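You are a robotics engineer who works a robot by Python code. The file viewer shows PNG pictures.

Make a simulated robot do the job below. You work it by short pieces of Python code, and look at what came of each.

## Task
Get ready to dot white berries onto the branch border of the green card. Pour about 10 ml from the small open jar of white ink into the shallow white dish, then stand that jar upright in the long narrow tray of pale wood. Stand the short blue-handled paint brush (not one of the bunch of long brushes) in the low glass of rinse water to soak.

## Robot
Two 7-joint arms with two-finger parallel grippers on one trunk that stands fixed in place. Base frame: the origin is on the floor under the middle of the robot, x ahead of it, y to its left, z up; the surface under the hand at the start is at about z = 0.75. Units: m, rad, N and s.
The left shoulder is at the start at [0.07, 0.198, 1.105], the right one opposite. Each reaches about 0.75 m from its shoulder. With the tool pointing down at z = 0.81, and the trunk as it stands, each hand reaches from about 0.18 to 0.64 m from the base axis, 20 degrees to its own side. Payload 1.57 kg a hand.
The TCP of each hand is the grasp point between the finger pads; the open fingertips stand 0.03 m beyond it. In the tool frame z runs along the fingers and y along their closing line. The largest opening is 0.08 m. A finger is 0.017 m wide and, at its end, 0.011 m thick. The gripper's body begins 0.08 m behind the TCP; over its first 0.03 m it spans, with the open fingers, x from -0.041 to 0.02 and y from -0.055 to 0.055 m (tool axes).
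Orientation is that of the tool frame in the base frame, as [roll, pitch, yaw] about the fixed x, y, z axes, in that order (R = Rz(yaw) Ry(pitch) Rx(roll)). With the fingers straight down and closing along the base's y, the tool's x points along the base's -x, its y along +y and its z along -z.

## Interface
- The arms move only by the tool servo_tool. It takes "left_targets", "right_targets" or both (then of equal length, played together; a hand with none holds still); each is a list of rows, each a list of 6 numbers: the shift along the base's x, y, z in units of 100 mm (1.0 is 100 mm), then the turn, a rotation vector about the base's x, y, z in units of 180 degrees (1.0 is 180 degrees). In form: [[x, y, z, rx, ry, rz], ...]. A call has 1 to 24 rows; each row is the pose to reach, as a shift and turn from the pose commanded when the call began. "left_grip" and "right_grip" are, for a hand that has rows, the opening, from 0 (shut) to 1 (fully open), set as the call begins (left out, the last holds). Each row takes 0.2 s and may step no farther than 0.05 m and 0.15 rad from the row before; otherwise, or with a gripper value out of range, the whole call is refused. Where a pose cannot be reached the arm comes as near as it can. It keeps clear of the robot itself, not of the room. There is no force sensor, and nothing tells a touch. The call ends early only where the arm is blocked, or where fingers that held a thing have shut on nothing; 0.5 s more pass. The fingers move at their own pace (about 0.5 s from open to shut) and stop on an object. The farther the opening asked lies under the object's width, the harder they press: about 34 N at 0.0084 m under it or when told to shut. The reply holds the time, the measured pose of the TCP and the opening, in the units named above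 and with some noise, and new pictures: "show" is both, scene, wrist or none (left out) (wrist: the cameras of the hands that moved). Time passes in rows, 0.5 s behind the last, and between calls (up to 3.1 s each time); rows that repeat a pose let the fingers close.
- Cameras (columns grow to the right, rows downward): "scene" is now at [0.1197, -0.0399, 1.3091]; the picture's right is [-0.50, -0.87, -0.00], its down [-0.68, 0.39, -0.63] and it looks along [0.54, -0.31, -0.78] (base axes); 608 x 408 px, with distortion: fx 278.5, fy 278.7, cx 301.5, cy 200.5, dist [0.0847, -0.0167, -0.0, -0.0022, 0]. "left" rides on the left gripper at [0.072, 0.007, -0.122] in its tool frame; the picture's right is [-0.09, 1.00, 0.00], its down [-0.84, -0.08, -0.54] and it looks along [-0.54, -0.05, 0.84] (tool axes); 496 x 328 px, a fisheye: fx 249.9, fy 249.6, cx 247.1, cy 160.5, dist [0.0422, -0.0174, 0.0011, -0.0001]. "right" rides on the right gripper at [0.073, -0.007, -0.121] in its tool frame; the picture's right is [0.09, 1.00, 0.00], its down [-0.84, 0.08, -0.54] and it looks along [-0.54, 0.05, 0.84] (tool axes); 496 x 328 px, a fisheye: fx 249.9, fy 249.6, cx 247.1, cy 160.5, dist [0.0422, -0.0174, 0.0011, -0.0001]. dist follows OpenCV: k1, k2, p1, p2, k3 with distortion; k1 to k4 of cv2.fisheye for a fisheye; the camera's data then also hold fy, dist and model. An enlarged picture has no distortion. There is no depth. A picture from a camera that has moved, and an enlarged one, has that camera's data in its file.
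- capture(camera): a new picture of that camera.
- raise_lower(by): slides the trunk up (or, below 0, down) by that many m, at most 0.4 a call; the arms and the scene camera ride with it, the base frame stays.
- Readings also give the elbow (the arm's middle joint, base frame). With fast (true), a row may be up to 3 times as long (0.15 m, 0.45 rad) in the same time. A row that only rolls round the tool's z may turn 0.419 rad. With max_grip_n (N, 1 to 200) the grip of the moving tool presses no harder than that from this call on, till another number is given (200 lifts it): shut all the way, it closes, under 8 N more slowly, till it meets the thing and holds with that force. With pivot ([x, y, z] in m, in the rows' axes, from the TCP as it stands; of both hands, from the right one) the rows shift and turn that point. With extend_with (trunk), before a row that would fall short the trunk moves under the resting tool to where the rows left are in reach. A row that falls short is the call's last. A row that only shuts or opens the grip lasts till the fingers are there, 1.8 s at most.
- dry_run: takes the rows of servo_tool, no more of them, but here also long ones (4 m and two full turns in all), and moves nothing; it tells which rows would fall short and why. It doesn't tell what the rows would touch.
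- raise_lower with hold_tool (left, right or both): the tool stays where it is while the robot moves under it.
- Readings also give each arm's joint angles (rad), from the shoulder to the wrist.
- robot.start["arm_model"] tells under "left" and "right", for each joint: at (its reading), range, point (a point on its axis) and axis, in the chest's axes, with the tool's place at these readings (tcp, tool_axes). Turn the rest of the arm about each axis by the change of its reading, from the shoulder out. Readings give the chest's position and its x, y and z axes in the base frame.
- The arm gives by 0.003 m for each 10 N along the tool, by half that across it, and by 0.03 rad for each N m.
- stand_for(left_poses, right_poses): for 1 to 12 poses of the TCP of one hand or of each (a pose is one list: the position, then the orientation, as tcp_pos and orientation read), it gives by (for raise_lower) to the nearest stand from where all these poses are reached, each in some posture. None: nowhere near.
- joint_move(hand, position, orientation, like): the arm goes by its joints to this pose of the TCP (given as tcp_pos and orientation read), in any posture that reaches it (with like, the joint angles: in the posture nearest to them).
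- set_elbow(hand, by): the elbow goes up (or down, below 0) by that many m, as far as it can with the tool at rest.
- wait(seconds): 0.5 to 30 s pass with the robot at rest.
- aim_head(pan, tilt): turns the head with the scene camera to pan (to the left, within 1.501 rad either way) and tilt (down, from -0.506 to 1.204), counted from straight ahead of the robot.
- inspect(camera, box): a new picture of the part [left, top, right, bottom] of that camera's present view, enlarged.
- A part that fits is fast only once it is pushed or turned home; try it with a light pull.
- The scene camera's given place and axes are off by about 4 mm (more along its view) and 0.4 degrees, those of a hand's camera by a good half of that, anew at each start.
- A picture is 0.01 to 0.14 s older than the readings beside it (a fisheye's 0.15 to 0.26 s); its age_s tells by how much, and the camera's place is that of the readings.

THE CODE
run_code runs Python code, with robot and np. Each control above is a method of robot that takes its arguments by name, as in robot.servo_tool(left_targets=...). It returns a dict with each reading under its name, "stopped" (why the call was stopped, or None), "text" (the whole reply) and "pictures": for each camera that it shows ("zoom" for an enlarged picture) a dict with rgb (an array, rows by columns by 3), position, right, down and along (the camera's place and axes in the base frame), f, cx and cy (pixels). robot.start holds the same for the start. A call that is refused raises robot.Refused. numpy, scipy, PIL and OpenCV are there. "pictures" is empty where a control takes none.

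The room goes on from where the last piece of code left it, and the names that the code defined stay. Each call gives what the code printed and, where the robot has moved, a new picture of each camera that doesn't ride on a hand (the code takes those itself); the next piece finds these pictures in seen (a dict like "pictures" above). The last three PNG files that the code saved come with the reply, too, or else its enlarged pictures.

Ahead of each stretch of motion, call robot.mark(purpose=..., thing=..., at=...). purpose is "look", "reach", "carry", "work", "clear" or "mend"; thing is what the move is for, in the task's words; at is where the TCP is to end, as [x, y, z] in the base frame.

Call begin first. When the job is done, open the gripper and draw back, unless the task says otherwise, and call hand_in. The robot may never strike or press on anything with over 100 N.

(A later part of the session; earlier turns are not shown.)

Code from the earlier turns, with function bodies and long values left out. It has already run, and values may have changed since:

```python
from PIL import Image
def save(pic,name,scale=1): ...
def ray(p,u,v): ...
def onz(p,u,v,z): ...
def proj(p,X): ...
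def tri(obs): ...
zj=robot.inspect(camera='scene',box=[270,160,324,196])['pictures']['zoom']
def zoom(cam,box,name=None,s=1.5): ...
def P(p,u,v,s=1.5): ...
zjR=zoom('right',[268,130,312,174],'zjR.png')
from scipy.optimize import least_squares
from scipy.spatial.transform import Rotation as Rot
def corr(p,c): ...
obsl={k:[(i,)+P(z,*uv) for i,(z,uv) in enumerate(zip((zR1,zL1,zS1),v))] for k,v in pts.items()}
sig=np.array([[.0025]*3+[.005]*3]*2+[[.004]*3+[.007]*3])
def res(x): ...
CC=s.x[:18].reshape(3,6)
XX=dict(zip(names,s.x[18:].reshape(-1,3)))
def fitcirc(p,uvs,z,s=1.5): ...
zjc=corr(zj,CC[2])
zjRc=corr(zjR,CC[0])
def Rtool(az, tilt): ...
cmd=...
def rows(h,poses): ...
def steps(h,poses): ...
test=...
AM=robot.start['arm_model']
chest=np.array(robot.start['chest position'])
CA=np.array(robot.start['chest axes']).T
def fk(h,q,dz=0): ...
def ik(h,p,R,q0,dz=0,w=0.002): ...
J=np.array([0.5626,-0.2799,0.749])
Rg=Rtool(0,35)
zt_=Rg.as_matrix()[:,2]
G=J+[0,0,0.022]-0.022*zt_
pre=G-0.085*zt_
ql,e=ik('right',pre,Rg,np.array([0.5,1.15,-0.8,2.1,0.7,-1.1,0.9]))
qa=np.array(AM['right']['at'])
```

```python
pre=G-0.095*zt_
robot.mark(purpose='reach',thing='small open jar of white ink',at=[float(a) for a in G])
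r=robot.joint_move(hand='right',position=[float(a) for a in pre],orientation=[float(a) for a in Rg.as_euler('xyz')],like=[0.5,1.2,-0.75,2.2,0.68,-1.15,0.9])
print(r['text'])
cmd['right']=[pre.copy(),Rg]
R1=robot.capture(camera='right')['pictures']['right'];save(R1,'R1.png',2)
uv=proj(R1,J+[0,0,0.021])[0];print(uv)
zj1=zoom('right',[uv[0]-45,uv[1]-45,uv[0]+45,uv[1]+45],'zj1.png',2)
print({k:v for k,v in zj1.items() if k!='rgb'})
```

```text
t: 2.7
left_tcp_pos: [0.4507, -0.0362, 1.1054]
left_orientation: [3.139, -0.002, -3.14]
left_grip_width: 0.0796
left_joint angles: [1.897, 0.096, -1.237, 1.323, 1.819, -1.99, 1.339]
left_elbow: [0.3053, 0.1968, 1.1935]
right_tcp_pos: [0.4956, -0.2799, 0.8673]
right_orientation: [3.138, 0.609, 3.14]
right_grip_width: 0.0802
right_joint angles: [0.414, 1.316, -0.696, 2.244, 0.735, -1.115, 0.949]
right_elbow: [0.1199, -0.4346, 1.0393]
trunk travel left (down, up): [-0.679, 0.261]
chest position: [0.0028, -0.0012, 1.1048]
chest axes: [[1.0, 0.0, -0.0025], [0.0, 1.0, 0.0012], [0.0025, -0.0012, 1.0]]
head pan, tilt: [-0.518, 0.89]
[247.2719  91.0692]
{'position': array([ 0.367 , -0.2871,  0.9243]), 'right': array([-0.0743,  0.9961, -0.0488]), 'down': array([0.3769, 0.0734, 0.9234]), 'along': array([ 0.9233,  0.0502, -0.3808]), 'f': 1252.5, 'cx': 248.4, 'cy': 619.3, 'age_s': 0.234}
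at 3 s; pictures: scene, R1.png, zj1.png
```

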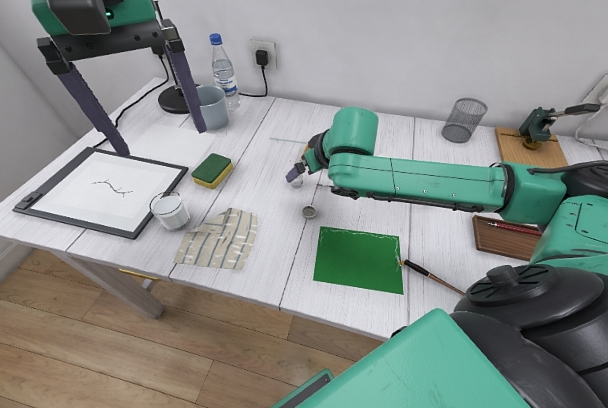

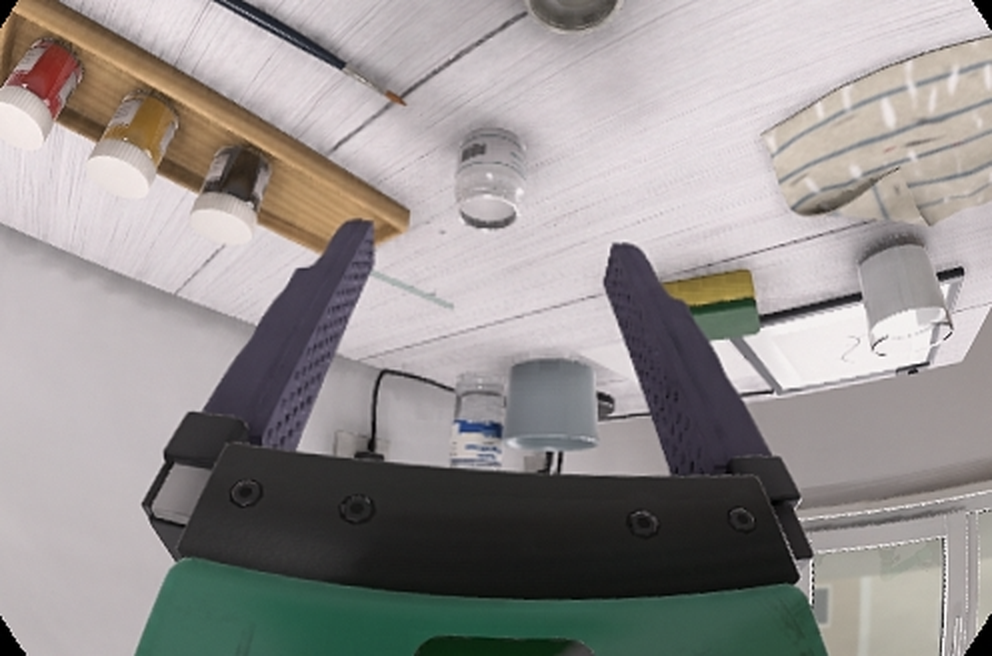

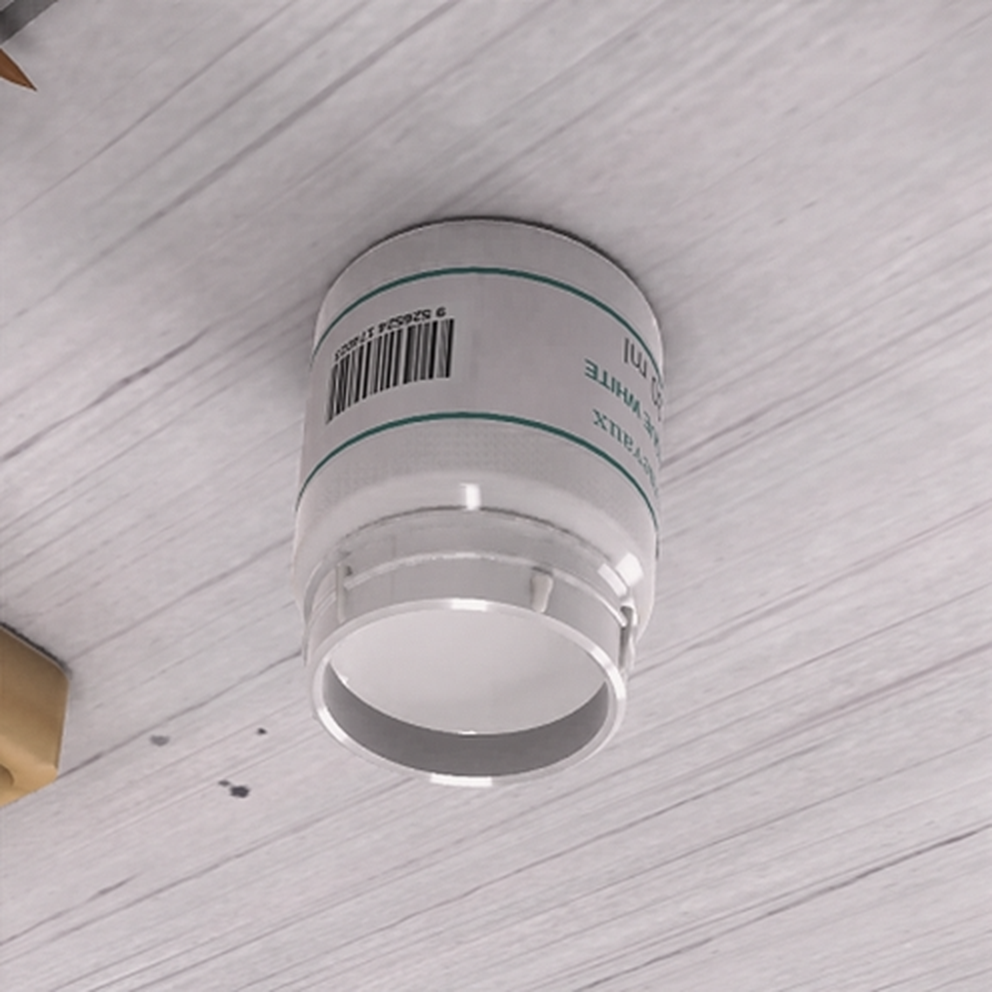

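```python
zt1=zoom('right',[85,15,235,150],'zt1.png',2)
zg1=zoom('right',[410,105,490,190],'zg1.png',1.5)
ztL=zoom('left',[70,105,160,185],'ztL.png',2)
```

```text
at 3 s; pictures: zt1.png, zg1.png, ztL.png
```

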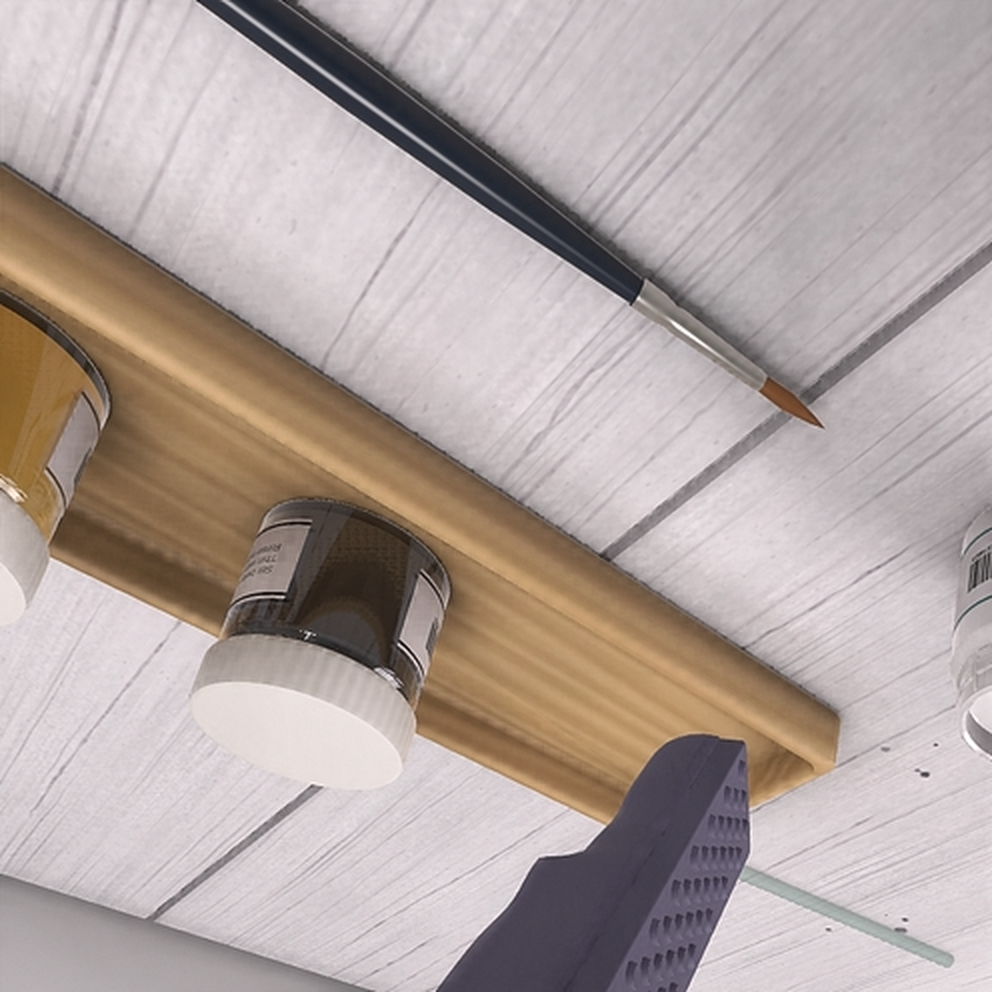

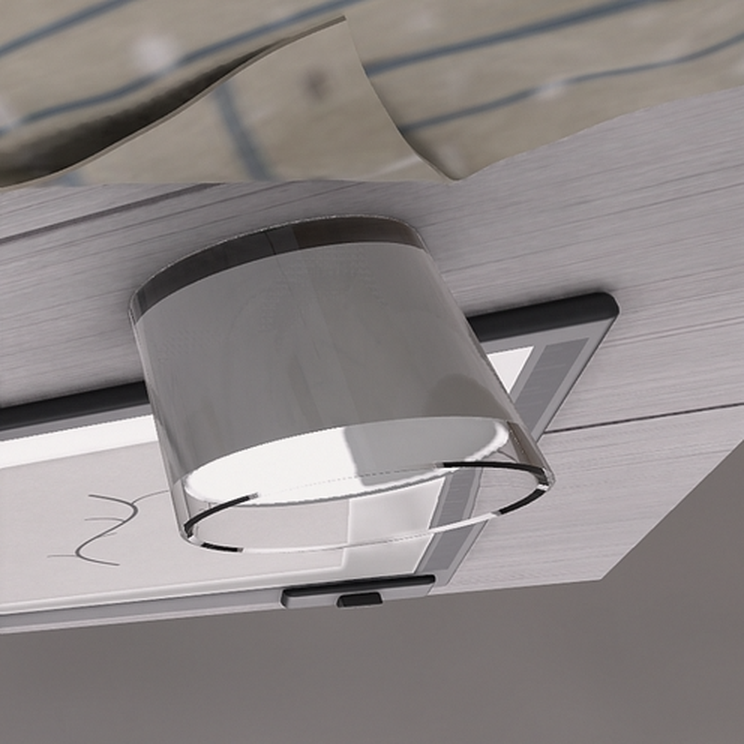

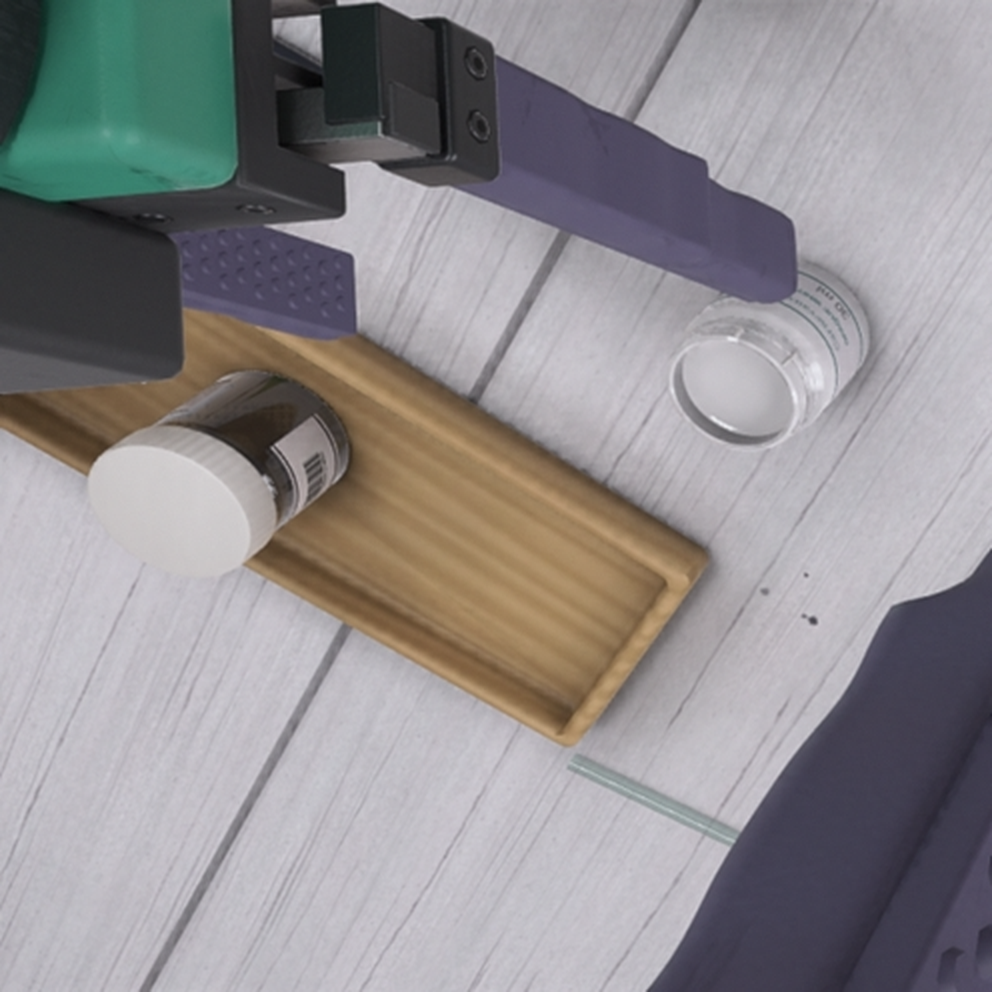

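```python
def cc(p,c,n=None):
    q=dict(p);A=np.stack([p['right'],p['down'],p['along']],1)
    B=A@Rot.from_rotvec(c[3:]).as_matrix();q['position']=np.array(p['position'])+A@c[:3]
    if n is not None:
        B=Rot.from_rotvec(n[3:]).as_matrix()@B;q['position']=q['position']+n[:3]
    q['right'],q['down'],q['along']=B.T
    return q
OB=[]  # name, cam, group, pic,u,v
for k in obsl:
    for i,p,u,v in obsl[k]:
        if k=='dishrim' and i==1: continue
        OB.append((k,i,'RLS'[i]+'0',p,u,v))
def add(k,i,g,p,u,v,s): OB.append((k,i,g)+P(p,u,v,s))
add('brushtip',0,'R1',zt1,825,430,2);add('ferrule',0,'R1',zt1,638,292,2);add('blackcap',0,'R1',zt1,297,736,2);add('spot',0,'R1',zj1,239,791,2)
add('jarrim',0,'R1',zj1,468,692,2);add('glassrim',0,'R1',zg1,366,508,1.5)
add('spot',1,'L0',ztL,812,620,2);add('jarrim',1,'L0',ztL,735,391,2);add('blackcap',1,'L0',ztL,171,511,2)
add('spot2',0,'R1',zj1,159,740,2);add('spot2',1,'L0',ztL,764,591,2);add('spot2',0,'R0',zjR,126,612,1.5);add('spot2',2,'S0',zj,415,38,1.5)
add('spot',2,'S0',zj,333,22,1.5);add('spot',0,'R0',zjR,163,652,1.5)
def bundle(flat=('spot','spot2','cardcorner')):
    global CM,NG,XX
    names=list(dict.fromkeys(o[0] for o in OB));gs=list(dict.fromkeys(o[2] for o in OB))
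    X0=np.array([tri([o[3:] for o in OB if o[0]==k])[0] for k in names]);ng=len(gs)
    def res(x):
        C=x[:18].reshape(3,6);N=x[18:18+6*ng].reshape(-1,6);X=x[18+6*ng:].reshape(-1,3)
        r=list((C/sig).ravel())+list((N/np.array([.0005]*3+[.0015]*3)).ravel())
        for k,i,g,p,u,v in OB:
            o,d=ray(cc(p,C[i],N[gs.index(g)]),u,v);r+=list(np.cross(X[names.index(k)]-o,d)/0.0005)
        zz=np.array([X[names.index(k),2] for k in flat]);r+=list((zz-zz.mean())/0.0004)
        return np.array(r)
    s=least_squares(res,np.r_[np.zeros(18+6*ng),X0.ravel()],loss='soft_l1')
    CM=s.x[:18].reshape(3,6);NG=dict(zip(gs,s.x[18:18+6*ng].reshape(-1,6)));XX=dict(zip(names,s.x[18+6*ng:].reshape(-1,3)))
    sd=np.sqrt(np.diag(np.linalg.inv(s.jac.T@s.jac)))[18+6*ng:].reshape(-1,3)
    print(CM,s.cost)
    for k,e in zip(names,sd): print(k,XX[k],e)
bundle()
zT=XX['spot'][2]
a1=cc(zj1,CM[0],NG['R1']);a0=cc(zj,CM[2],NG['S0'])
zr=XX['jarrim'][2]
for z in (zr-0.001,zr,zr+0.001):
    print(z,fitcirc(a1,[(308,688),(468,598),(628,696),(462,786)],z,2),fitcirc(a1,[(323,688),(468,609),(613,696),(462,775)],z,2),fitcirc(a0,[(343,226),(441,155),(539,222),(441,293)],z))
print(fitcirc(a1,[(320,310),(380,243),(485,219),(590,246),(650,305)],zT+0.001,2),fitcirc(a0,[(345,440),(385,474),(447,487),(510,471),(548,430)],zT+0.001))
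```

```text
[[ 0.0018  0.001  -0.002  -0.0021  0.005  -0.0011]
 [-0.0006 -0.0013  0.0043  0.0028  0.0005 -0.0001]
 [ 0.0029  0.0026  0.0041 -0.0013 -0.0007  0.0055]] 18.353872969486147
cardcorner [ 0.4151 -0.2608  0.7509] [0.0023 0.0025 0.0026]
brushtip [ 0.5295 -0.3202  0.7554] [0.0022 0.0026 0.0027]
brushend [ 0.4114 -0.4627  0.7519] [0.0025 0.0028 0.0028]
ferrule [ 0.5069 -0.347   0.7555] [0.0022 0.0026 0.0026]
jarrim [ 0.5608 -0.2791  0.7909] [0.0021 0.0025 0.0025]
lidrim [ 0.4601 -0.2575  0.7602] [0.0023 0.0025 0.0027]
blackcap [ 0.5765 -0.4193  0.7981] [0.0022 0.0028 0.0025]
yellowcap [ 0.531  -0.4613  0.7992] [0.0022 0.0028 0.0026]
spot [ 0.6469 -0.3049  0.7507] [0.0022 0.0026 0.0026]
glassrim [0.5983 0.0242 0.8205] [0.0022 0.0025 0.0025]
dishrim [ 0.3687 -0.5382  0.7716] [0.0026 0.003  0.0031]
spot2 [ 0.6367 -0.315   0.7507] [0.0022 0.0026 0.0026]
0.7899175480449506 (array([ 0.5641, -0.2789,  0.0151]), np.float64(0.00010593968045685513)) (array([ 0.5639, -0.2789,  0.0135]), np.float64(9.006062639663193e-05)) (array([ 0.5625, -0.2796,  0.0147]), np.float64(0.0001510637487688142))
0.7909175480449506 (array([ 0.5627, -0.2789,  0.015 ]), np.float64(0.00010516072683444677)) (array([ 0.5625, -0.2789,  0.0134]), np.float64(8.939842837554952e-05)) (array([ 0.5617, -0.2791,  0.0147]), np.float64(0.00015077001956927474))
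0.7919175480449506 (array([ 0.5612, -0.279 ,  0.0149]), np.float64(0.00010438177322665693)) (array([ 0.561 , -0.279 ,  0.0133]), np.float64(8.873623034976082e-05)) (array([ 0.5608, -0.2787,  0.0147]), np.float64(0.00015047629035036363))
(array([ 0.5605, -0.2791,  0.0169]), np.float64(5.3545677088113336e-05)) (array([ 0.5603, -0.2782,  0.0172]), np.float64(0.00010801100251171467))
at 3 s; pictures: none, as the robot has not moved
```

```python
J=np.array([0.5606,-0.2790,0.7507])
def silh(p,u,v,s,J=J):
    o,d=ray(*P(p,u,v,s));t=((J[:2]-o[:2])@d[:2])/(d[:2]@d[:2]);X=o+t*d;return np.round([1000*np.linalg.norm(X[:2]-J[:2]),1000*(X[2]-J[2])],2)
def oncyl(p,u,v,s,r,far=False,J=J):
    o,d=ray(*P(p,u,v,s));t=((J[:2]-o[:2])@d[:2])/(d[:2]@d[:2]);X=o+t*d;e=np.linalg.norm(X[:2]-J[:2])
    t+=(1 if far else -1)*np.sqrt(r*r-e*e)/np.linalg.norm(d[:2]);return round(1000*((o+t*d)[2]-J[2]),2)
for uv in [(310,370),(296,510),(292,560),(297,600),(663,375),(660,540),(657,585),(648,620),(308,688),(628,696),(323,688),(613,696)]: print(uv,silh(a1,*uv,2))
print('bottom',oncyl(a1,485,219,2,.017),'g1',oncyl(a1,480,269,2,.0178),'g2',oncyl(a1,476,414,2,.0178),'labeltop',oncyl(a1,475,450,2,.0178),'sh',oncyl(a1,473,470,2,.0177),oncyl(a1,472,485,2,.0175),'neck',oncyl(a1,470,510,2,.015))
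print('level near',oncyl(a1,468,556,2,.0134),'far',oncyl(a1,466,734,2,.0134,True),'rim far',oncyl(a1,462,775,2,.0134,True),'rim near',oncyl(a1,468,609,2,.0134))
print('scene level far',oncyl(a0,441,182,1.5,.0134,True,J+[0,0.0005,0]),oncyl(a0,441,161,1.5,.0134,True,J+[0,0.0005,0]))
zz=zoom('right',[222,80,272,120],None);Image.fromarray(np.clip((zz['rgb'].astype(float)-120)*2.2,0,255).astype('uint8')[::-1,::-1]).resize((992,992),Image.LANCZOS).save('a.png')
zy=zoom('right',[0,10,55,80],None);Image.fromarray(zy['rgb'][::-1,::-1]).resize((992,992),Image.LANCZOS).save('b.png')
```

```text
(310, 370) [17.31  6.38]
(296, 510) [17.36 23.05]
(292, 560) [17.28 28.78]
(297, 600) [16.47 33.12]
(663, 375) [17.1  3.9]
(660, 540) [17.27 23.58]
(657, 585) [17.11 28.73]
(648, 620) [16.37 32.65]
(308, 688) [14.71 42.51]
(628, 696) [14.74 41.03]
(323, 688) [13.35 42.27]
(613, 696) [13.36 41.  ]
bottom 0.96 g1 7.65 g2 24.11 labeltop 28.06 sh 30.15 31.61 neck 32.31
level near 36.01 far 36.68 rim far 41.39 rim near 41.64
scene level far 36.79 41.32
at 3 s; pictures: a.png, b.png
```

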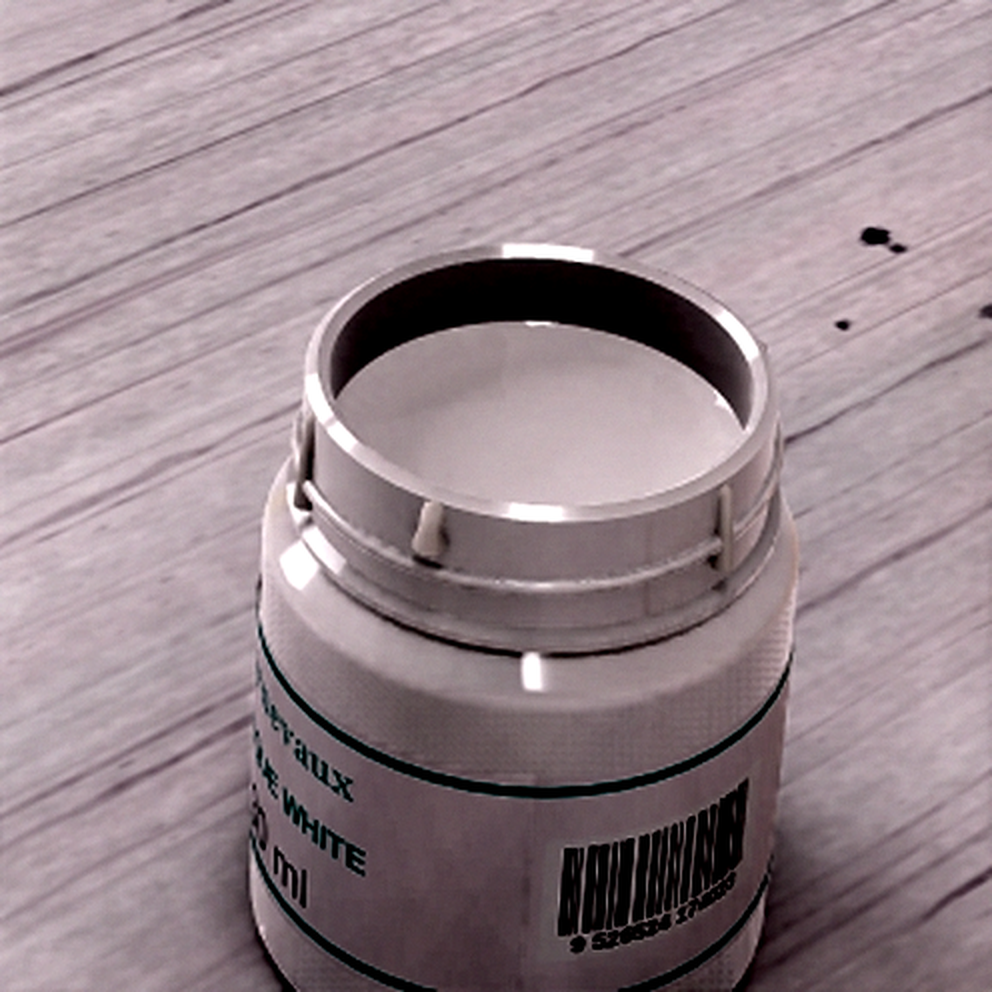

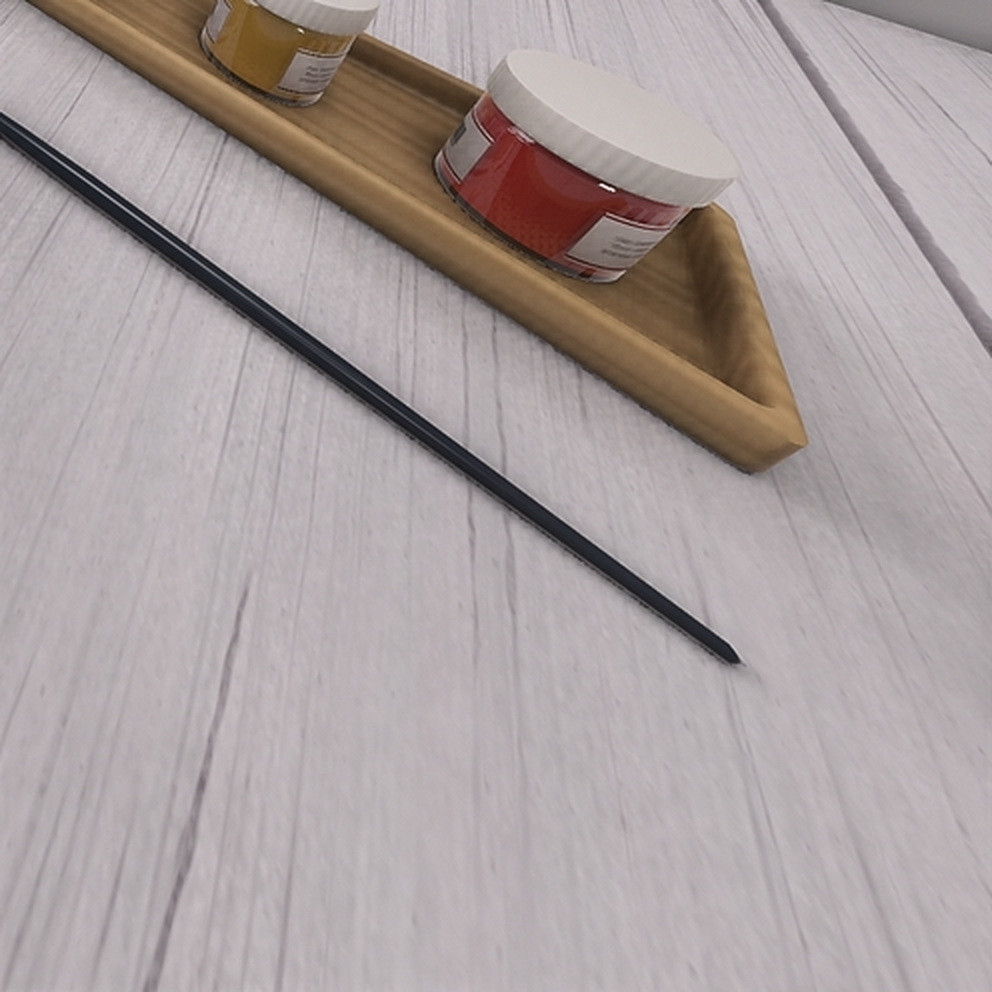

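```python
add('brushend',0,'R1',zy,991-741,991-663,2)
bundle()
def model(prof,H=41.6,lev=36.9,rn=13.4):
    g=np.arange(-17,17,0.1)+0.05;zs=np.arange(prof[0][0],H,0.1)+0.05
    rr=np.interp(zs,*np.array(prof).T)
    Wd=2*np.sqrt(np.clip(rr[:,None]**2-g[None]**2,0,None))*0.01/1000
    V0=Wd[zs<lev].sum()
    def kept(t,head=0):
        t=np.radians(t);h=zs[:,None]*np.cos(t)-g[None]*np.sin(t);return Wd[h<H*np.cos(t)-rn*np.sin(t)+head].sum()
    return V0,Wd.sum(),kept,(lambda l:Wd[zs<l].sum())
MA=model([(2,15.8),(29.5,15.8),(32.3,13.4),(42,13.4)]);MB=model([(2,13.4),(42,13.4)])
print(MA[:2],MB[:2])
for t in range(20,76,4): print(t,[round(M[0]-M[2](t,h),1) for M in (MA,MB) for h in (0,1,2)])
G=J+[0,0,0.022]-0.022*zt_
test=[(G,Rg),(G+[0,0,0.06],Rg),(np.array([0.42,-0.40,0.85]),Rtool(5,35)),(np.array([0.345,-0.545,0.83]),Rtool(15,35)),(np.array([0.355,-0.545,0.83]),Rtool(15,5)),(np.array([0.365,-0.543,0.825]),Rtool(15,-30)),(np.array([0.35,-0.545,0.83]),Rtool(15,35)),(np.array([0.5,-0.4,0.86]),Rtool(-10,35)),(np.array([0.615,-0.37,0.83]),Rtool(-30,35)),(np.array([0.615,-0.37,0.792]),Rtool(-30,35))]
print(robot.dry_run(right_targets=rows('right',test))['text'])
```

```text
[[ 0.002   0.0019 -0.0027 -0.0008  0.0038 -0.0017]
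 [-0.0009 -0.0018  0.0043  0.0014  0.0007 -0.0003]
 [ 0.0028  0.0031  0.0042 -0.0003 -0.0006  0.0059]] 19.633297088760227
cardcorner [ 0.4153 -0.2609  0.7509] [0.0024 0.0025 0.0029]
brushtip [ 0.5298 -0.3204  0.7553] [0.0023 0.0027 0.003 ]
brushend [ 0.412  -0.4632  0.751 ] [0.0026 0.003  0.003 ]
ferrule [ 0.5073 -0.3473  0.7553] [0.0023 0.0027 0.0029]
jarrim [ 0.561  -0.2792  0.7911] [0.0022 0.0026 0.0028]
lidrim [ 0.4603 -0.2576  0.7602] [0.0024 0.0025 0.0029]
blackcap [ 0.5768 -0.4196  0.7983] [0.0022 0.0029 0.0028]
yellowcap [ 0.5314 -0.4618  0.799 ] [0.0023 0.003  0.0029]
spot [ 0.6473 -0.3052  0.7508] [0.0022 0.0027 0.0029]
glassrim [0.5982 0.024  0.8208] [0.0023 0.0026 0.0028]
dishrim [ 0.369  -0.539   0.7708] [0.0028 0.0032 0.0033]
spot2 [ 0.6371 -0.3153  0.7507] [0.0023 0.0027 0.0029]
(np.float64(26.042878483496935), np.float64(28.694356356248512)) (np.float64(19.68863356575109), np.float64(22.340111438502674))
20 [np.float64(0.1), np.float64(-0.5), np.float64(-1.0), np.float64(0.1), np.float64(-0.5), np.float64(-1.0)]
24 [np.float64(0.8), np.float64(0.1), np.float64(-0.5), np.float64(0.7), np.float64(0.1), np.float64(-0.5)]
28 [np.float64(1.6), np.float64(0.9), np.float64(0.2), np.float64(1.4), np.float64(0.7), np.float64(0.1)]
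32 [np.float64(2.5), np.float64(1.7), np.float64(1.0), np.float64(2.1), np.float64(1.4), np.float64(0.8)]
36 [np.float64(3.5), np.float64(2.7), np.float64(1.9), np.float64(2.8), np.float64(2.2), np.float64(1.5)]
40 [np.float64(4.6), np.float64(3.7), np.float64(2.9), np.float64(3.7), np.float64(3.0), np.float64(2.3)]
44 [np.float64(5.9), np.float64(5.0), np.float64(4.0), np.float64(4.6), np.float64(3.9), np.float64(3.1)]
48 [np.float64(7.4), np.float64(6.4), np.float64(5.4), np.float64(5.7), np.float64(4.9), np.float64(4.1)]
52 [np.float64(9.1), np.float64(8.0), np.float64(6.9), np.float64(7.0), np.float64(6.1), np.float64(5.2)]
56 [np.float64(11.2), np.float64(10.0), np.float64(8.8), np.float64(8.6), np.float64(7.6), np.float64(6.6)]
60 [np.float64(13.3), np.float64(12.1), np.float64(10.9), np.float64(10.3), np.float64(9.3), np.float64(8.2)]
64 [np.float64(15.4), np.float64(14.2), np.float64(13.0), np.float64(12.0), np.float64(11.0), np.float64(10.0)]
68 [np.float64(17.3), np.float64(16.2), np.float64(15.0), np.float64(13.7), np.float64(12.7), np.float64(11.7)]
72 [np.float64(19.1), np.float64(18.1), np.float64(17.0), np.float64(15.2), np.float64(14.3), np.float64(13.3)]
every row is in reach
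at 3 s; pictures: scene
```

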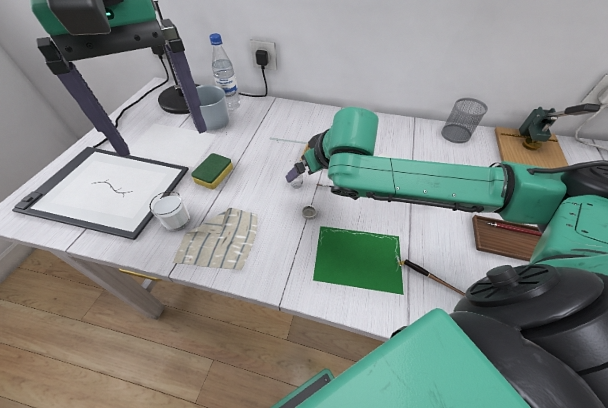

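```python
from scipy.spatial.transform import Slerp
def ease(n): 
    t=np.arange(1,n+1)/n;return 0.5-0.5*np.cos(np.pi*t)
def line(a,b,n):
    sl=Slerp([0,1],Rot.concatenate([a[1],b[1]]));return [(a[0]+(b[0]-a[0])*s,sl(min(s,1))) for s in ease(n)]
def go(poses,grip=None,left=None,**kw):
    a=dict(right_targets=rows('right',poses),**kw)
    if left is not None: a['left_targets']=rows('left',left)
    if grip is not None: a['right_grip']=grip
    r=robot.servo_tool(**a)
    cmd['right']=[np.array(poses[-1][0]),poses[-1][1]]
    if left is not None: cmd['left']=[np.array(left[-1][0]),left[-1][1]]
    Rm=Rot.from_euler('xyz',r['right_orientation'])
    print('t',r['t'],'stopped',r['stopped'],'tcp',r['right_tcp_pos'],'err',np.array(r['right_tcp_pos'])-poses[-1][0],(Rm*poses[-1][1].inv()).as_rotvec(),'grip',r['right_grip_width'],r['right_joint angles'])
    return r
J=np.array([0.5609,-0.2792,0.7507]);G=J+[0,0,0.0215]-0.021*zt_
r=go(line(cmd['right'],(G,Rg),7),grip=0.7)
print(r['text'])
R2=robot.capture(camera='right')['pictures']['right'];save(R2,'R2.png',2)
uv=proj(R2,J+[0,0,0.021])[0]
zj2=zoom('right',[uv[0]-75,uv[1]-75,uv[0]+75,uv[1]+75],'zj2.png',2)
zj2L=zoom('left',[105,95,165,155],'zj2L.png',1.5)
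```

```text
t 4.6 stopped None tcp [0.5487, -0.2794, 0.7891] err [-0.0002 -0.0002 -0.0003] [0.0029 0.0009 0.0025] grip 0.0558 [0.471, 1.002, -0.822, 1.869, 0.574, -1.025, 0.819]
t: 4.6
left_tcp_pos: [0.4504, -0.0363, 1.1057]
left_orientation: [3.139, -0.002, -3.14]
left_grip_width: 0.0796
left_joint angles: [1.897, 0.096, -1.236, 1.325, 1.82, -1.99, 1.34]
left_elbow: [0.3053, 0.1968, 1.1935]
right_tcp_pos: [0.5487, -0.2794, 0.7891]
right_orientation: [3.138, 0.61, 3.142]
right_grip_width: 0.0558
right_joint angles: [0.471, 1.002, -0.822, 1.869, 0.574, -1.025, 0.819]
right_elbow: [0.1537, -0.3992, 0.9807]
right joints allow a turn about the tool's z of: [3.142, -4.189]
trunk travel left (down, up): [-0.679, 0.261]
chest position: [0.0031, -0.001, 1.1048]
chest axes: [[1.0, 0.0, -0.0027], [0.0, 1.0, 0.0011], [0.0027, -0.0011, 1.0]]
head pan, tilt: [-0.518, 0.89]
at 5 s; pictures: scene, R2.png, zj2.png, zj2L.png
```

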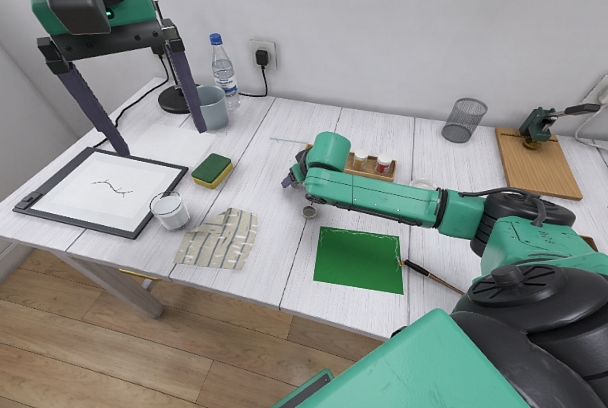

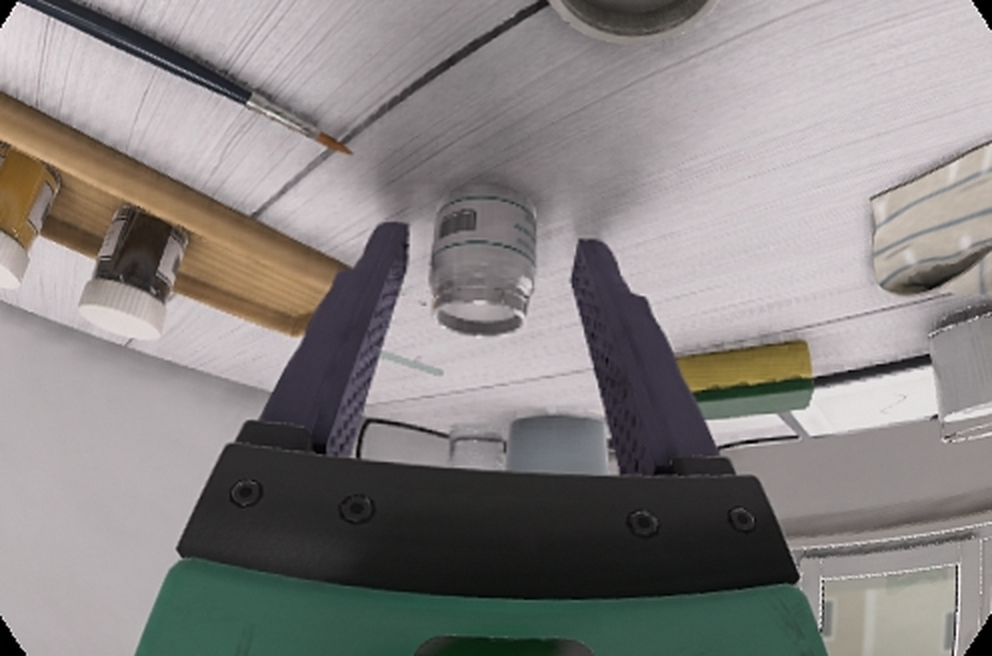

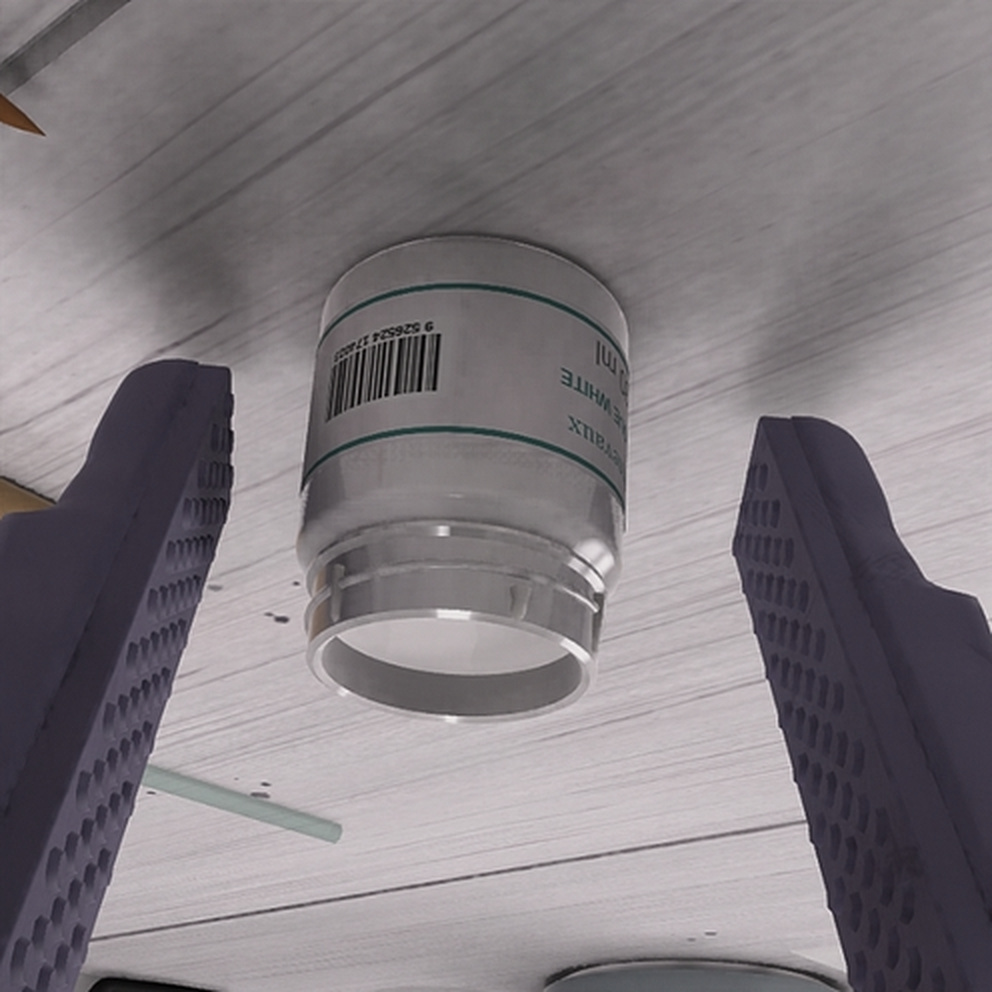

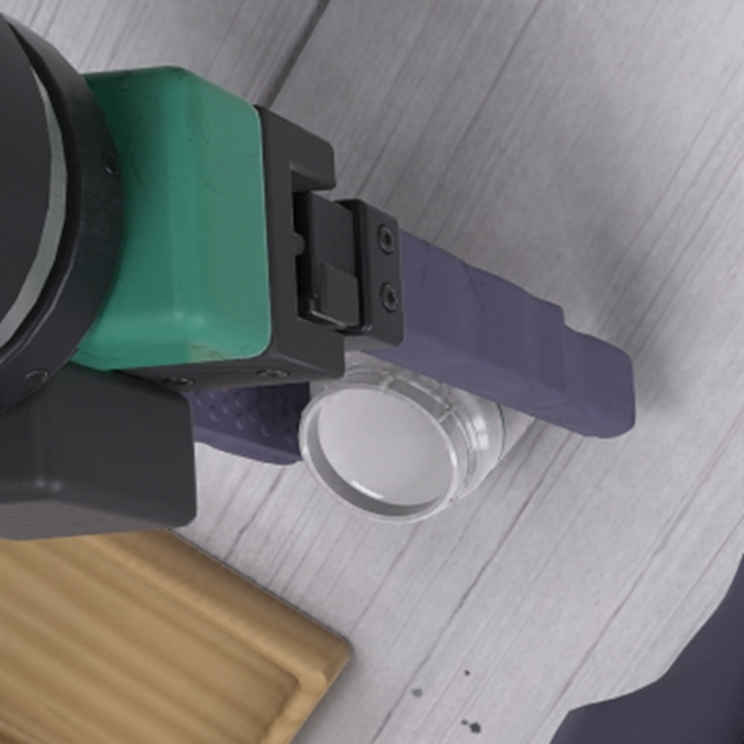

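```python
tp=np.array(r['right_tcp_pos']);Rm=Rot.from_euler('xyz',r['right_orientation'])
tips=[tp+Rm.apply([x,y,0.03]) for y in(-.0279,.0279) for x in (.0085,-.0085)]
print(proj(zj2,np.array(tips))*2, proj(cc(zj2,CM[0]),np.array(tips))*2)
add('brushtip',0,'R2',zj2,47,136,2);add('jarrim',0,'R2',zj2,451,665,2);add('spot',0,'R2',zj2,282,619,2);add('spot2',0,'R2',zj2,214,588,2)
bundle()
a2=cc(zj2,CM[0],NG['R2'])
print(proj(a2,np.array(tips))*2)
for uv in [(302,490),(626,505),(320,335),(629,347)]: print(silh(a2,*uv,2,J))
```

```text
[[240.9557 385.6127]
 [240.4418 527.6598]
 [760.2291 431.8681]
 [732.2619 569.2451]] [[220.6957 370.4897]
 [220.746  511.1497]
 [731.8259 417.4483]
 [705.2597 553.3232]]
[[ 0.0022  0.0016 -0.0027 -0.0009  0.0026 -0.0023]
 [-0.001  -0.0019  0.0045  0.0016  0.0006 -0.0004]
 [ 0.0029  0.0034  0.0041 -0.0004 -0.0002  0.0055]] 20.785922940242735
cardcorner [ 0.4153 -0.2614  0.7499] [0.0024 0.0026 0.0025]
brushtip [ 0.5298 -0.3209  0.7547] [0.0023 0.0027 0.0027]
brushend [ 0.4118 -0.4639  0.7504] [0.0025 0.0029 0.0028]
ferrule [ 0.5073 -0.3479  0.7545] [0.0023 0.0027 0.0026]
jarrim [ 0.5611 -0.2797  0.7904] [0.0022 0.0026 0.0024]
lidrim [ 0.4603 -0.2581  0.7593] [0.0024 0.0026 0.0027]
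blackcap [ 0.5769 -0.4203  0.7977] [0.0022 0.0028 0.0025]
yellowcap [ 0.5315 -0.4624  0.7984] [0.0023 0.0029 0.0026]
spot [ 0.6477 -0.3058  0.7497] [0.0022 0.0027 0.0025]
glassrim [0.5986 0.0239 0.8196] [0.0023 0.0026 0.0025]
dishrim [ 0.3688 -0.5397  0.7703] [0.0027 0.0031 0.0031]
spot2 [ 0.6374 -0.3159  0.7497] [0.0022 0.0027 0.0025]
[[218.6378 371.0394]
 [218.794  511.6025]
 [729.8152 418.2816]
 [703.3159 554.0815]]
[17.8  22.18]
[16.64 21.05]
[17.8   2.85]
[16.53  1.21]
at 5 s; pictures: none, as the robot has not moved
```

```python
KN=[(tp+Rm.apply([.0085,0,0.03]),)+P(zj2,495.5,392,2),(tp+Rm.apply([-.0085,0,0.03]),)+P(zj2,481.5,528,2)]
def bundle(flat=('spot','spot2','cardcorner')):
    global CM,NG,XX
    names=list(dict.fromkeys(o[0] for o in OB));gs=list(dict.fromkeys(o[2] for o in OB))
    X0=np.array([tri([o[3:] for o in OB if o[0]==k])[0] for k in names]);ng=len(gs)
    def res(x):
        C=x[:18].reshape(3,6);N=x[18:18+6*ng].reshape(-1,6);X=x[18+6*ng:].reshape(-1,3)
        r=list((C/sig).ravel())+list((N/np.array([.0005]*3+[.0015]*3)).ravel())
        for k,i,g,p,u,v in OB:
            o,d=ray(cc(p,C[i],N[gs.index(g)]),u,v);r+=list(np.cross(X[names.index(k)]-o,d)/0.0005)
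        for Xk,p,u,v in KN:
            o,d=ray(cc(p,C[0]),u,v);r+=list(np.cross(Xk-o,d)/0.0005)
        zz=np.array([X[names.index(k),2] for k in flat]);r+=list((zz-zz.mean())/0.0004)
        return np.array(r)
    s=least_squares(res,np.r_[np.zeros(18+6*ng),X0.ravel()],loss='soft_l1',f_scale=2)
    CM=s.x[:18].reshape(3,6);NG=dict(zip(gs,s.x[18:18+6*ng].reshape(-1,6)));XX=dict(zip(names,s.x[18+6*ng:].reshape(-1,3)))
    sd=np.sqrt(np.diag(np.linalg.inv(s.jac.T@s.jac)))[18+6*ng:].reshape(-1,3)
    print(CM,s.cost)
    for k,e in zip(names,sd): print(k,XX[k],e)
bundle()
a2=cc(zj2,CM[0],NG['R2'])
for uv in [(302,490),(626,505),(320,335),(629,347)]: print(silh(a2,*uv,2,J))
zT=XX['spot'][2]
print(fitcirc(a2,[(330,290),(390,247),(470,235),(560,255),(615,297)],zT+0.001,2))
```

```text
[[ 0.0005  0.0024 -0.003  -0.0005  0.0028 -0.0027]
 [-0.0022 -0.0014  0.004   0.0015 -0.0001 -0.0009]
 [ 0.0039  0.0023  0.0042 -0.0001  0.0003  0.0049]] 24.97101907489337
cardcorner [ 0.4154 -0.2631  0.7509] [0.0016 0.0008 0.0012]
brushtip [ 0.5299 -0.3225  0.7557] [0.0017 0.0007 0.0014]
brushend [ 0.412  -0.4655  0.7515] [0.0016 0.001  0.0016]
ferrule [ 0.5075 -0.3495  0.7556] [0.0016 0.0007 0.0014]
jarrim [ 0.5612 -0.2813  0.7914] [0.0016 0.0006 0.0012]
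lidrim [ 0.4605 -0.2597  0.7603] [0.0016 0.0008 0.0015]
blackcap [ 0.5772 -0.4218  0.7985] [0.0017 0.0008 0.0013]
yellowcap [ 0.5316 -0.4639  0.7995] [0.0016 0.0009 0.0015]
spot [ 0.6477 -0.3074  0.7507] [0.0018 0.0007 0.0012]
glassrim [0.5987 0.0223 0.8204] [0.0019 0.0011 0.0015]
dishrim [ 0.3691 -0.5412  0.7715] [0.0017 0.0012 0.0021]
spot2 [ 0.6375 -0.3175  0.7507] [0.0018 0.0007 0.0012]
[19.41 23.3 ]
[15.   21.94]
[19.42  4.  ]
[14.89  2.09]
(array([ 0.5604, -0.2816,  0.0169]), np.float64(8.557307510425466e-05))
at 5 s; pictures: none, as the robot has not moved
```

```python
J=np.array([0.5610,-0.2815,0.7507]);G=G+[0,-0.0022,0]
r=go([(G,Rg)]*3,grip=0.0,max_grip_n=18)
print(r['text'])
uv=proj(R2,J+[0,0,0.021])[0]
boxJ=[uv[0]-60,uv[1]-60,uv[0]+60,uv[1]+60]
zj3=zoom('right',boxJ,'zj3.png',2)
zj3L=zoom('left',[105,95,165,155],'zj3L.png',1.5)
```

```text
t 6.0 stopped None tcp [0.5488, -0.28, 0.7885] err [-0.0001  0.0014 -0.0009] [0.0046 0.0009 0.0016] grip 0.0327 [0.469, 1.005, -0.819, 1.868, 0.581, -1.019, 0.813]
t: 6.0
left_tcp_pos: [0.4503, -0.0363, 1.1057]
left_orientation: [3.139, -0.002, -3.14]
left_grip_width: 0.0796
left_joint angles: [1.897, 0.094, -1.236, 1.325, 1.82, -1.99, 1.34]
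left_elbow: [0.3053, 0.1968, 1.1935]
right_tcp_pos: [0.5488, -0.28, 0.7885]
right_orientation: [3.136, 0.61, 3.14]
right_grip_width: 0.0327
right_joint angles: [0.469, 1.005, -0.819, 1.868, 0.581, -1.019, 0.813]
right_elbow: [0.1552, -0.3986, 0.9776]
right joints allow a turn about the tool's z of: [3.142, -4.189]
trunk travel left (down, up): [-0.679, 0.261]
chest position: [0.0028, -0.0011, 1.1048]
chest axes: [[1.0, 0.0, -0.0024], [0.0, 1.0, 0.0011], [0.0024, -0.0011, 1.0]]
head pan, tilt: [-0.518, 0.89]
at 6 s; pictures: scene, zj3.png, zj3L.png
```

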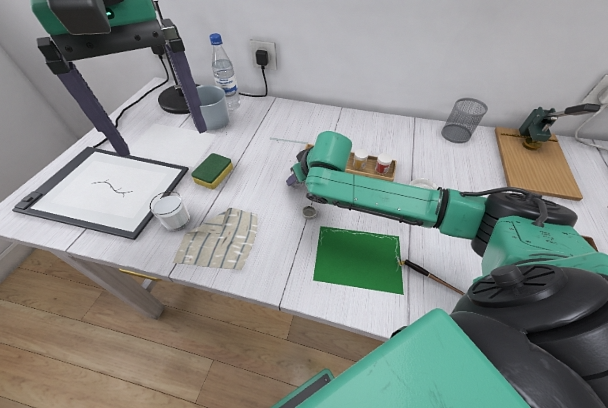

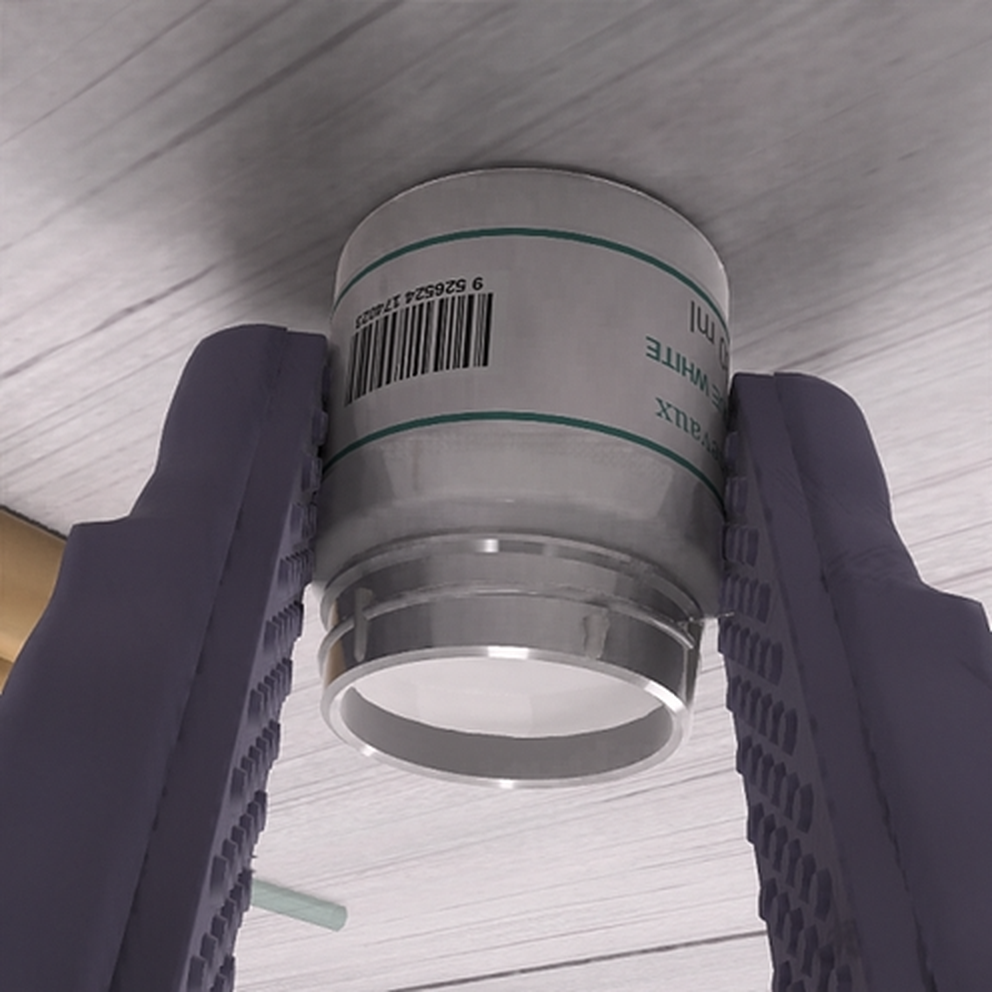

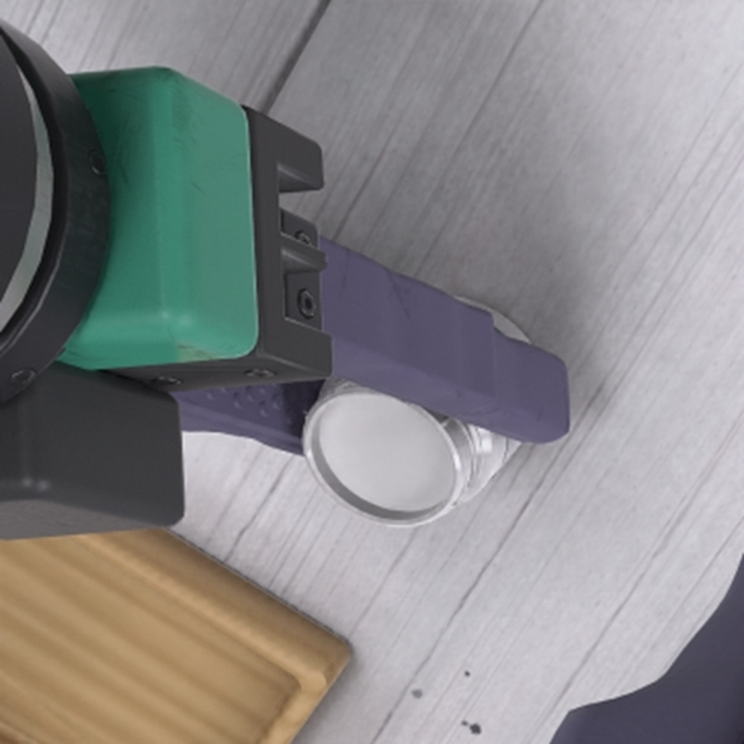

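```python
tp=np.array(r['right_tcp_pos'])
Jt=Rg.inv().apply(J-tp);Jt[1]=0;print(Jt)
LIPt=Jt+Rg.inv().apply([0.0145,0,0.0416])
D=np.array([0.3691,-0.5412,0.7718]);AZ=15
dv=np.array([np.cos(np.radians(AZ)),np.sin(np.radians(AZ)),0])
def pourpose(t):
    R=Rtool(AZ,35-t);a=np.radians(t)
    lip=D-0.002*dv+[0,0,0.010+0.0416*np.cos(a)+0.003*np.sin(a)]
    return (lip-R.apply(LIPt),R)
def bez(ctrl,Ra,Rb,n,rs=(0,1)):
    from math import comb
    ctrl=np.array(ctrl);m=len(ctrl)-1;u=np.linspace(0,1,400)
    C=sum(comb(m,i)*((1-u)**(m-i)*u**i)[:,None]*ctrl[i] for i in range(m+1))
    L=np.r_[0,np.cumsum(np.linalg.norm(np.diff(C,axis=0),axis=1))];L/=L[-1]
    sl=Slerp([0,1],Rot.concatenate([Ra,Rb]))
    return [(np.array([np.interp(s,L,C[:,k]) for k in range(3)]),sl(float(np.clip((s-rs[0])/(rs[1]-rs[0]),0,1)))) for s in ease(n)]
E,RE=pourpose(0)
path=bez([G,G+[0,0,0.07],G+[-0.01,0,0.07],E+[0.02,0.04,0.025],E],Rg,RE,17)
print(steps('right',path).max(1));print(np.array([p for p,_ in path]))
dr=robot.dry_run(right_targets=rows('right',path+[pourpose(t) for t in (15,30,45,56,62)]))['text'];print(dr)
if 'every row' in dr:
    robot.mark(purpose='carry',thing='small open jar of white ink, to the shallow white dish',at=[float(a) for a in E])
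    r=go(path)
    R4=robot.capture(camera='right')['pictures']['right'];save(R4,'R4.png',2)
    zj4=zoom('right',boxJ,'zj4.png',2)
    zd4L=zoom('left',[0,40,56,100],'zd4L.png',1.5)
```

```text
[0.0117 0.     0.038 ]
[0.035  0.0242]
[[ 0.5488 -0.2814  0.7926]
 [ 0.5486 -0.2815  0.8022]
 [ 0.5469 -0.2829  0.8176]
 [ 0.5389 -0.2912  0.8347]
 [ 0.5231 -0.3091  0.8442]
 [ 0.5042 -0.3317  0.848 ]
 [ 0.4836 -0.357   0.8488]
 [ 0.4621 -0.3839  0.848 ]
 [ 0.4406 -0.4114  0.846 ]
 [ 0.4197 -0.4385  0.8433]
 [ 0.4001 -0.4644  0.8399]
 [ 0.3825 -0.4881  0.8362]
 [ 0.3675 -0.5088  0.8323]
 [ 0.3557 -0.5258  0.8282]
 [ 0.3474 -0.5384  0.8243]
 [ 0.3427 -0.5461  0.821 ]
 [ 0.3414 -0.5486  0.8196]]
every row is in reach
t 10.3 stopped None tcp [0.3411, -0.549, 0.82] err [-0.0003 -0.0004  0.0004] [ 0.0003 -0.0032 -0.0065] grip 0.0326 [0.826, 1.97, -1.377, 1.714, 2.375, -0.576, -0.962]
at 11 s; pictures: scene, R4.png, zj4.png, zd4L.png
```

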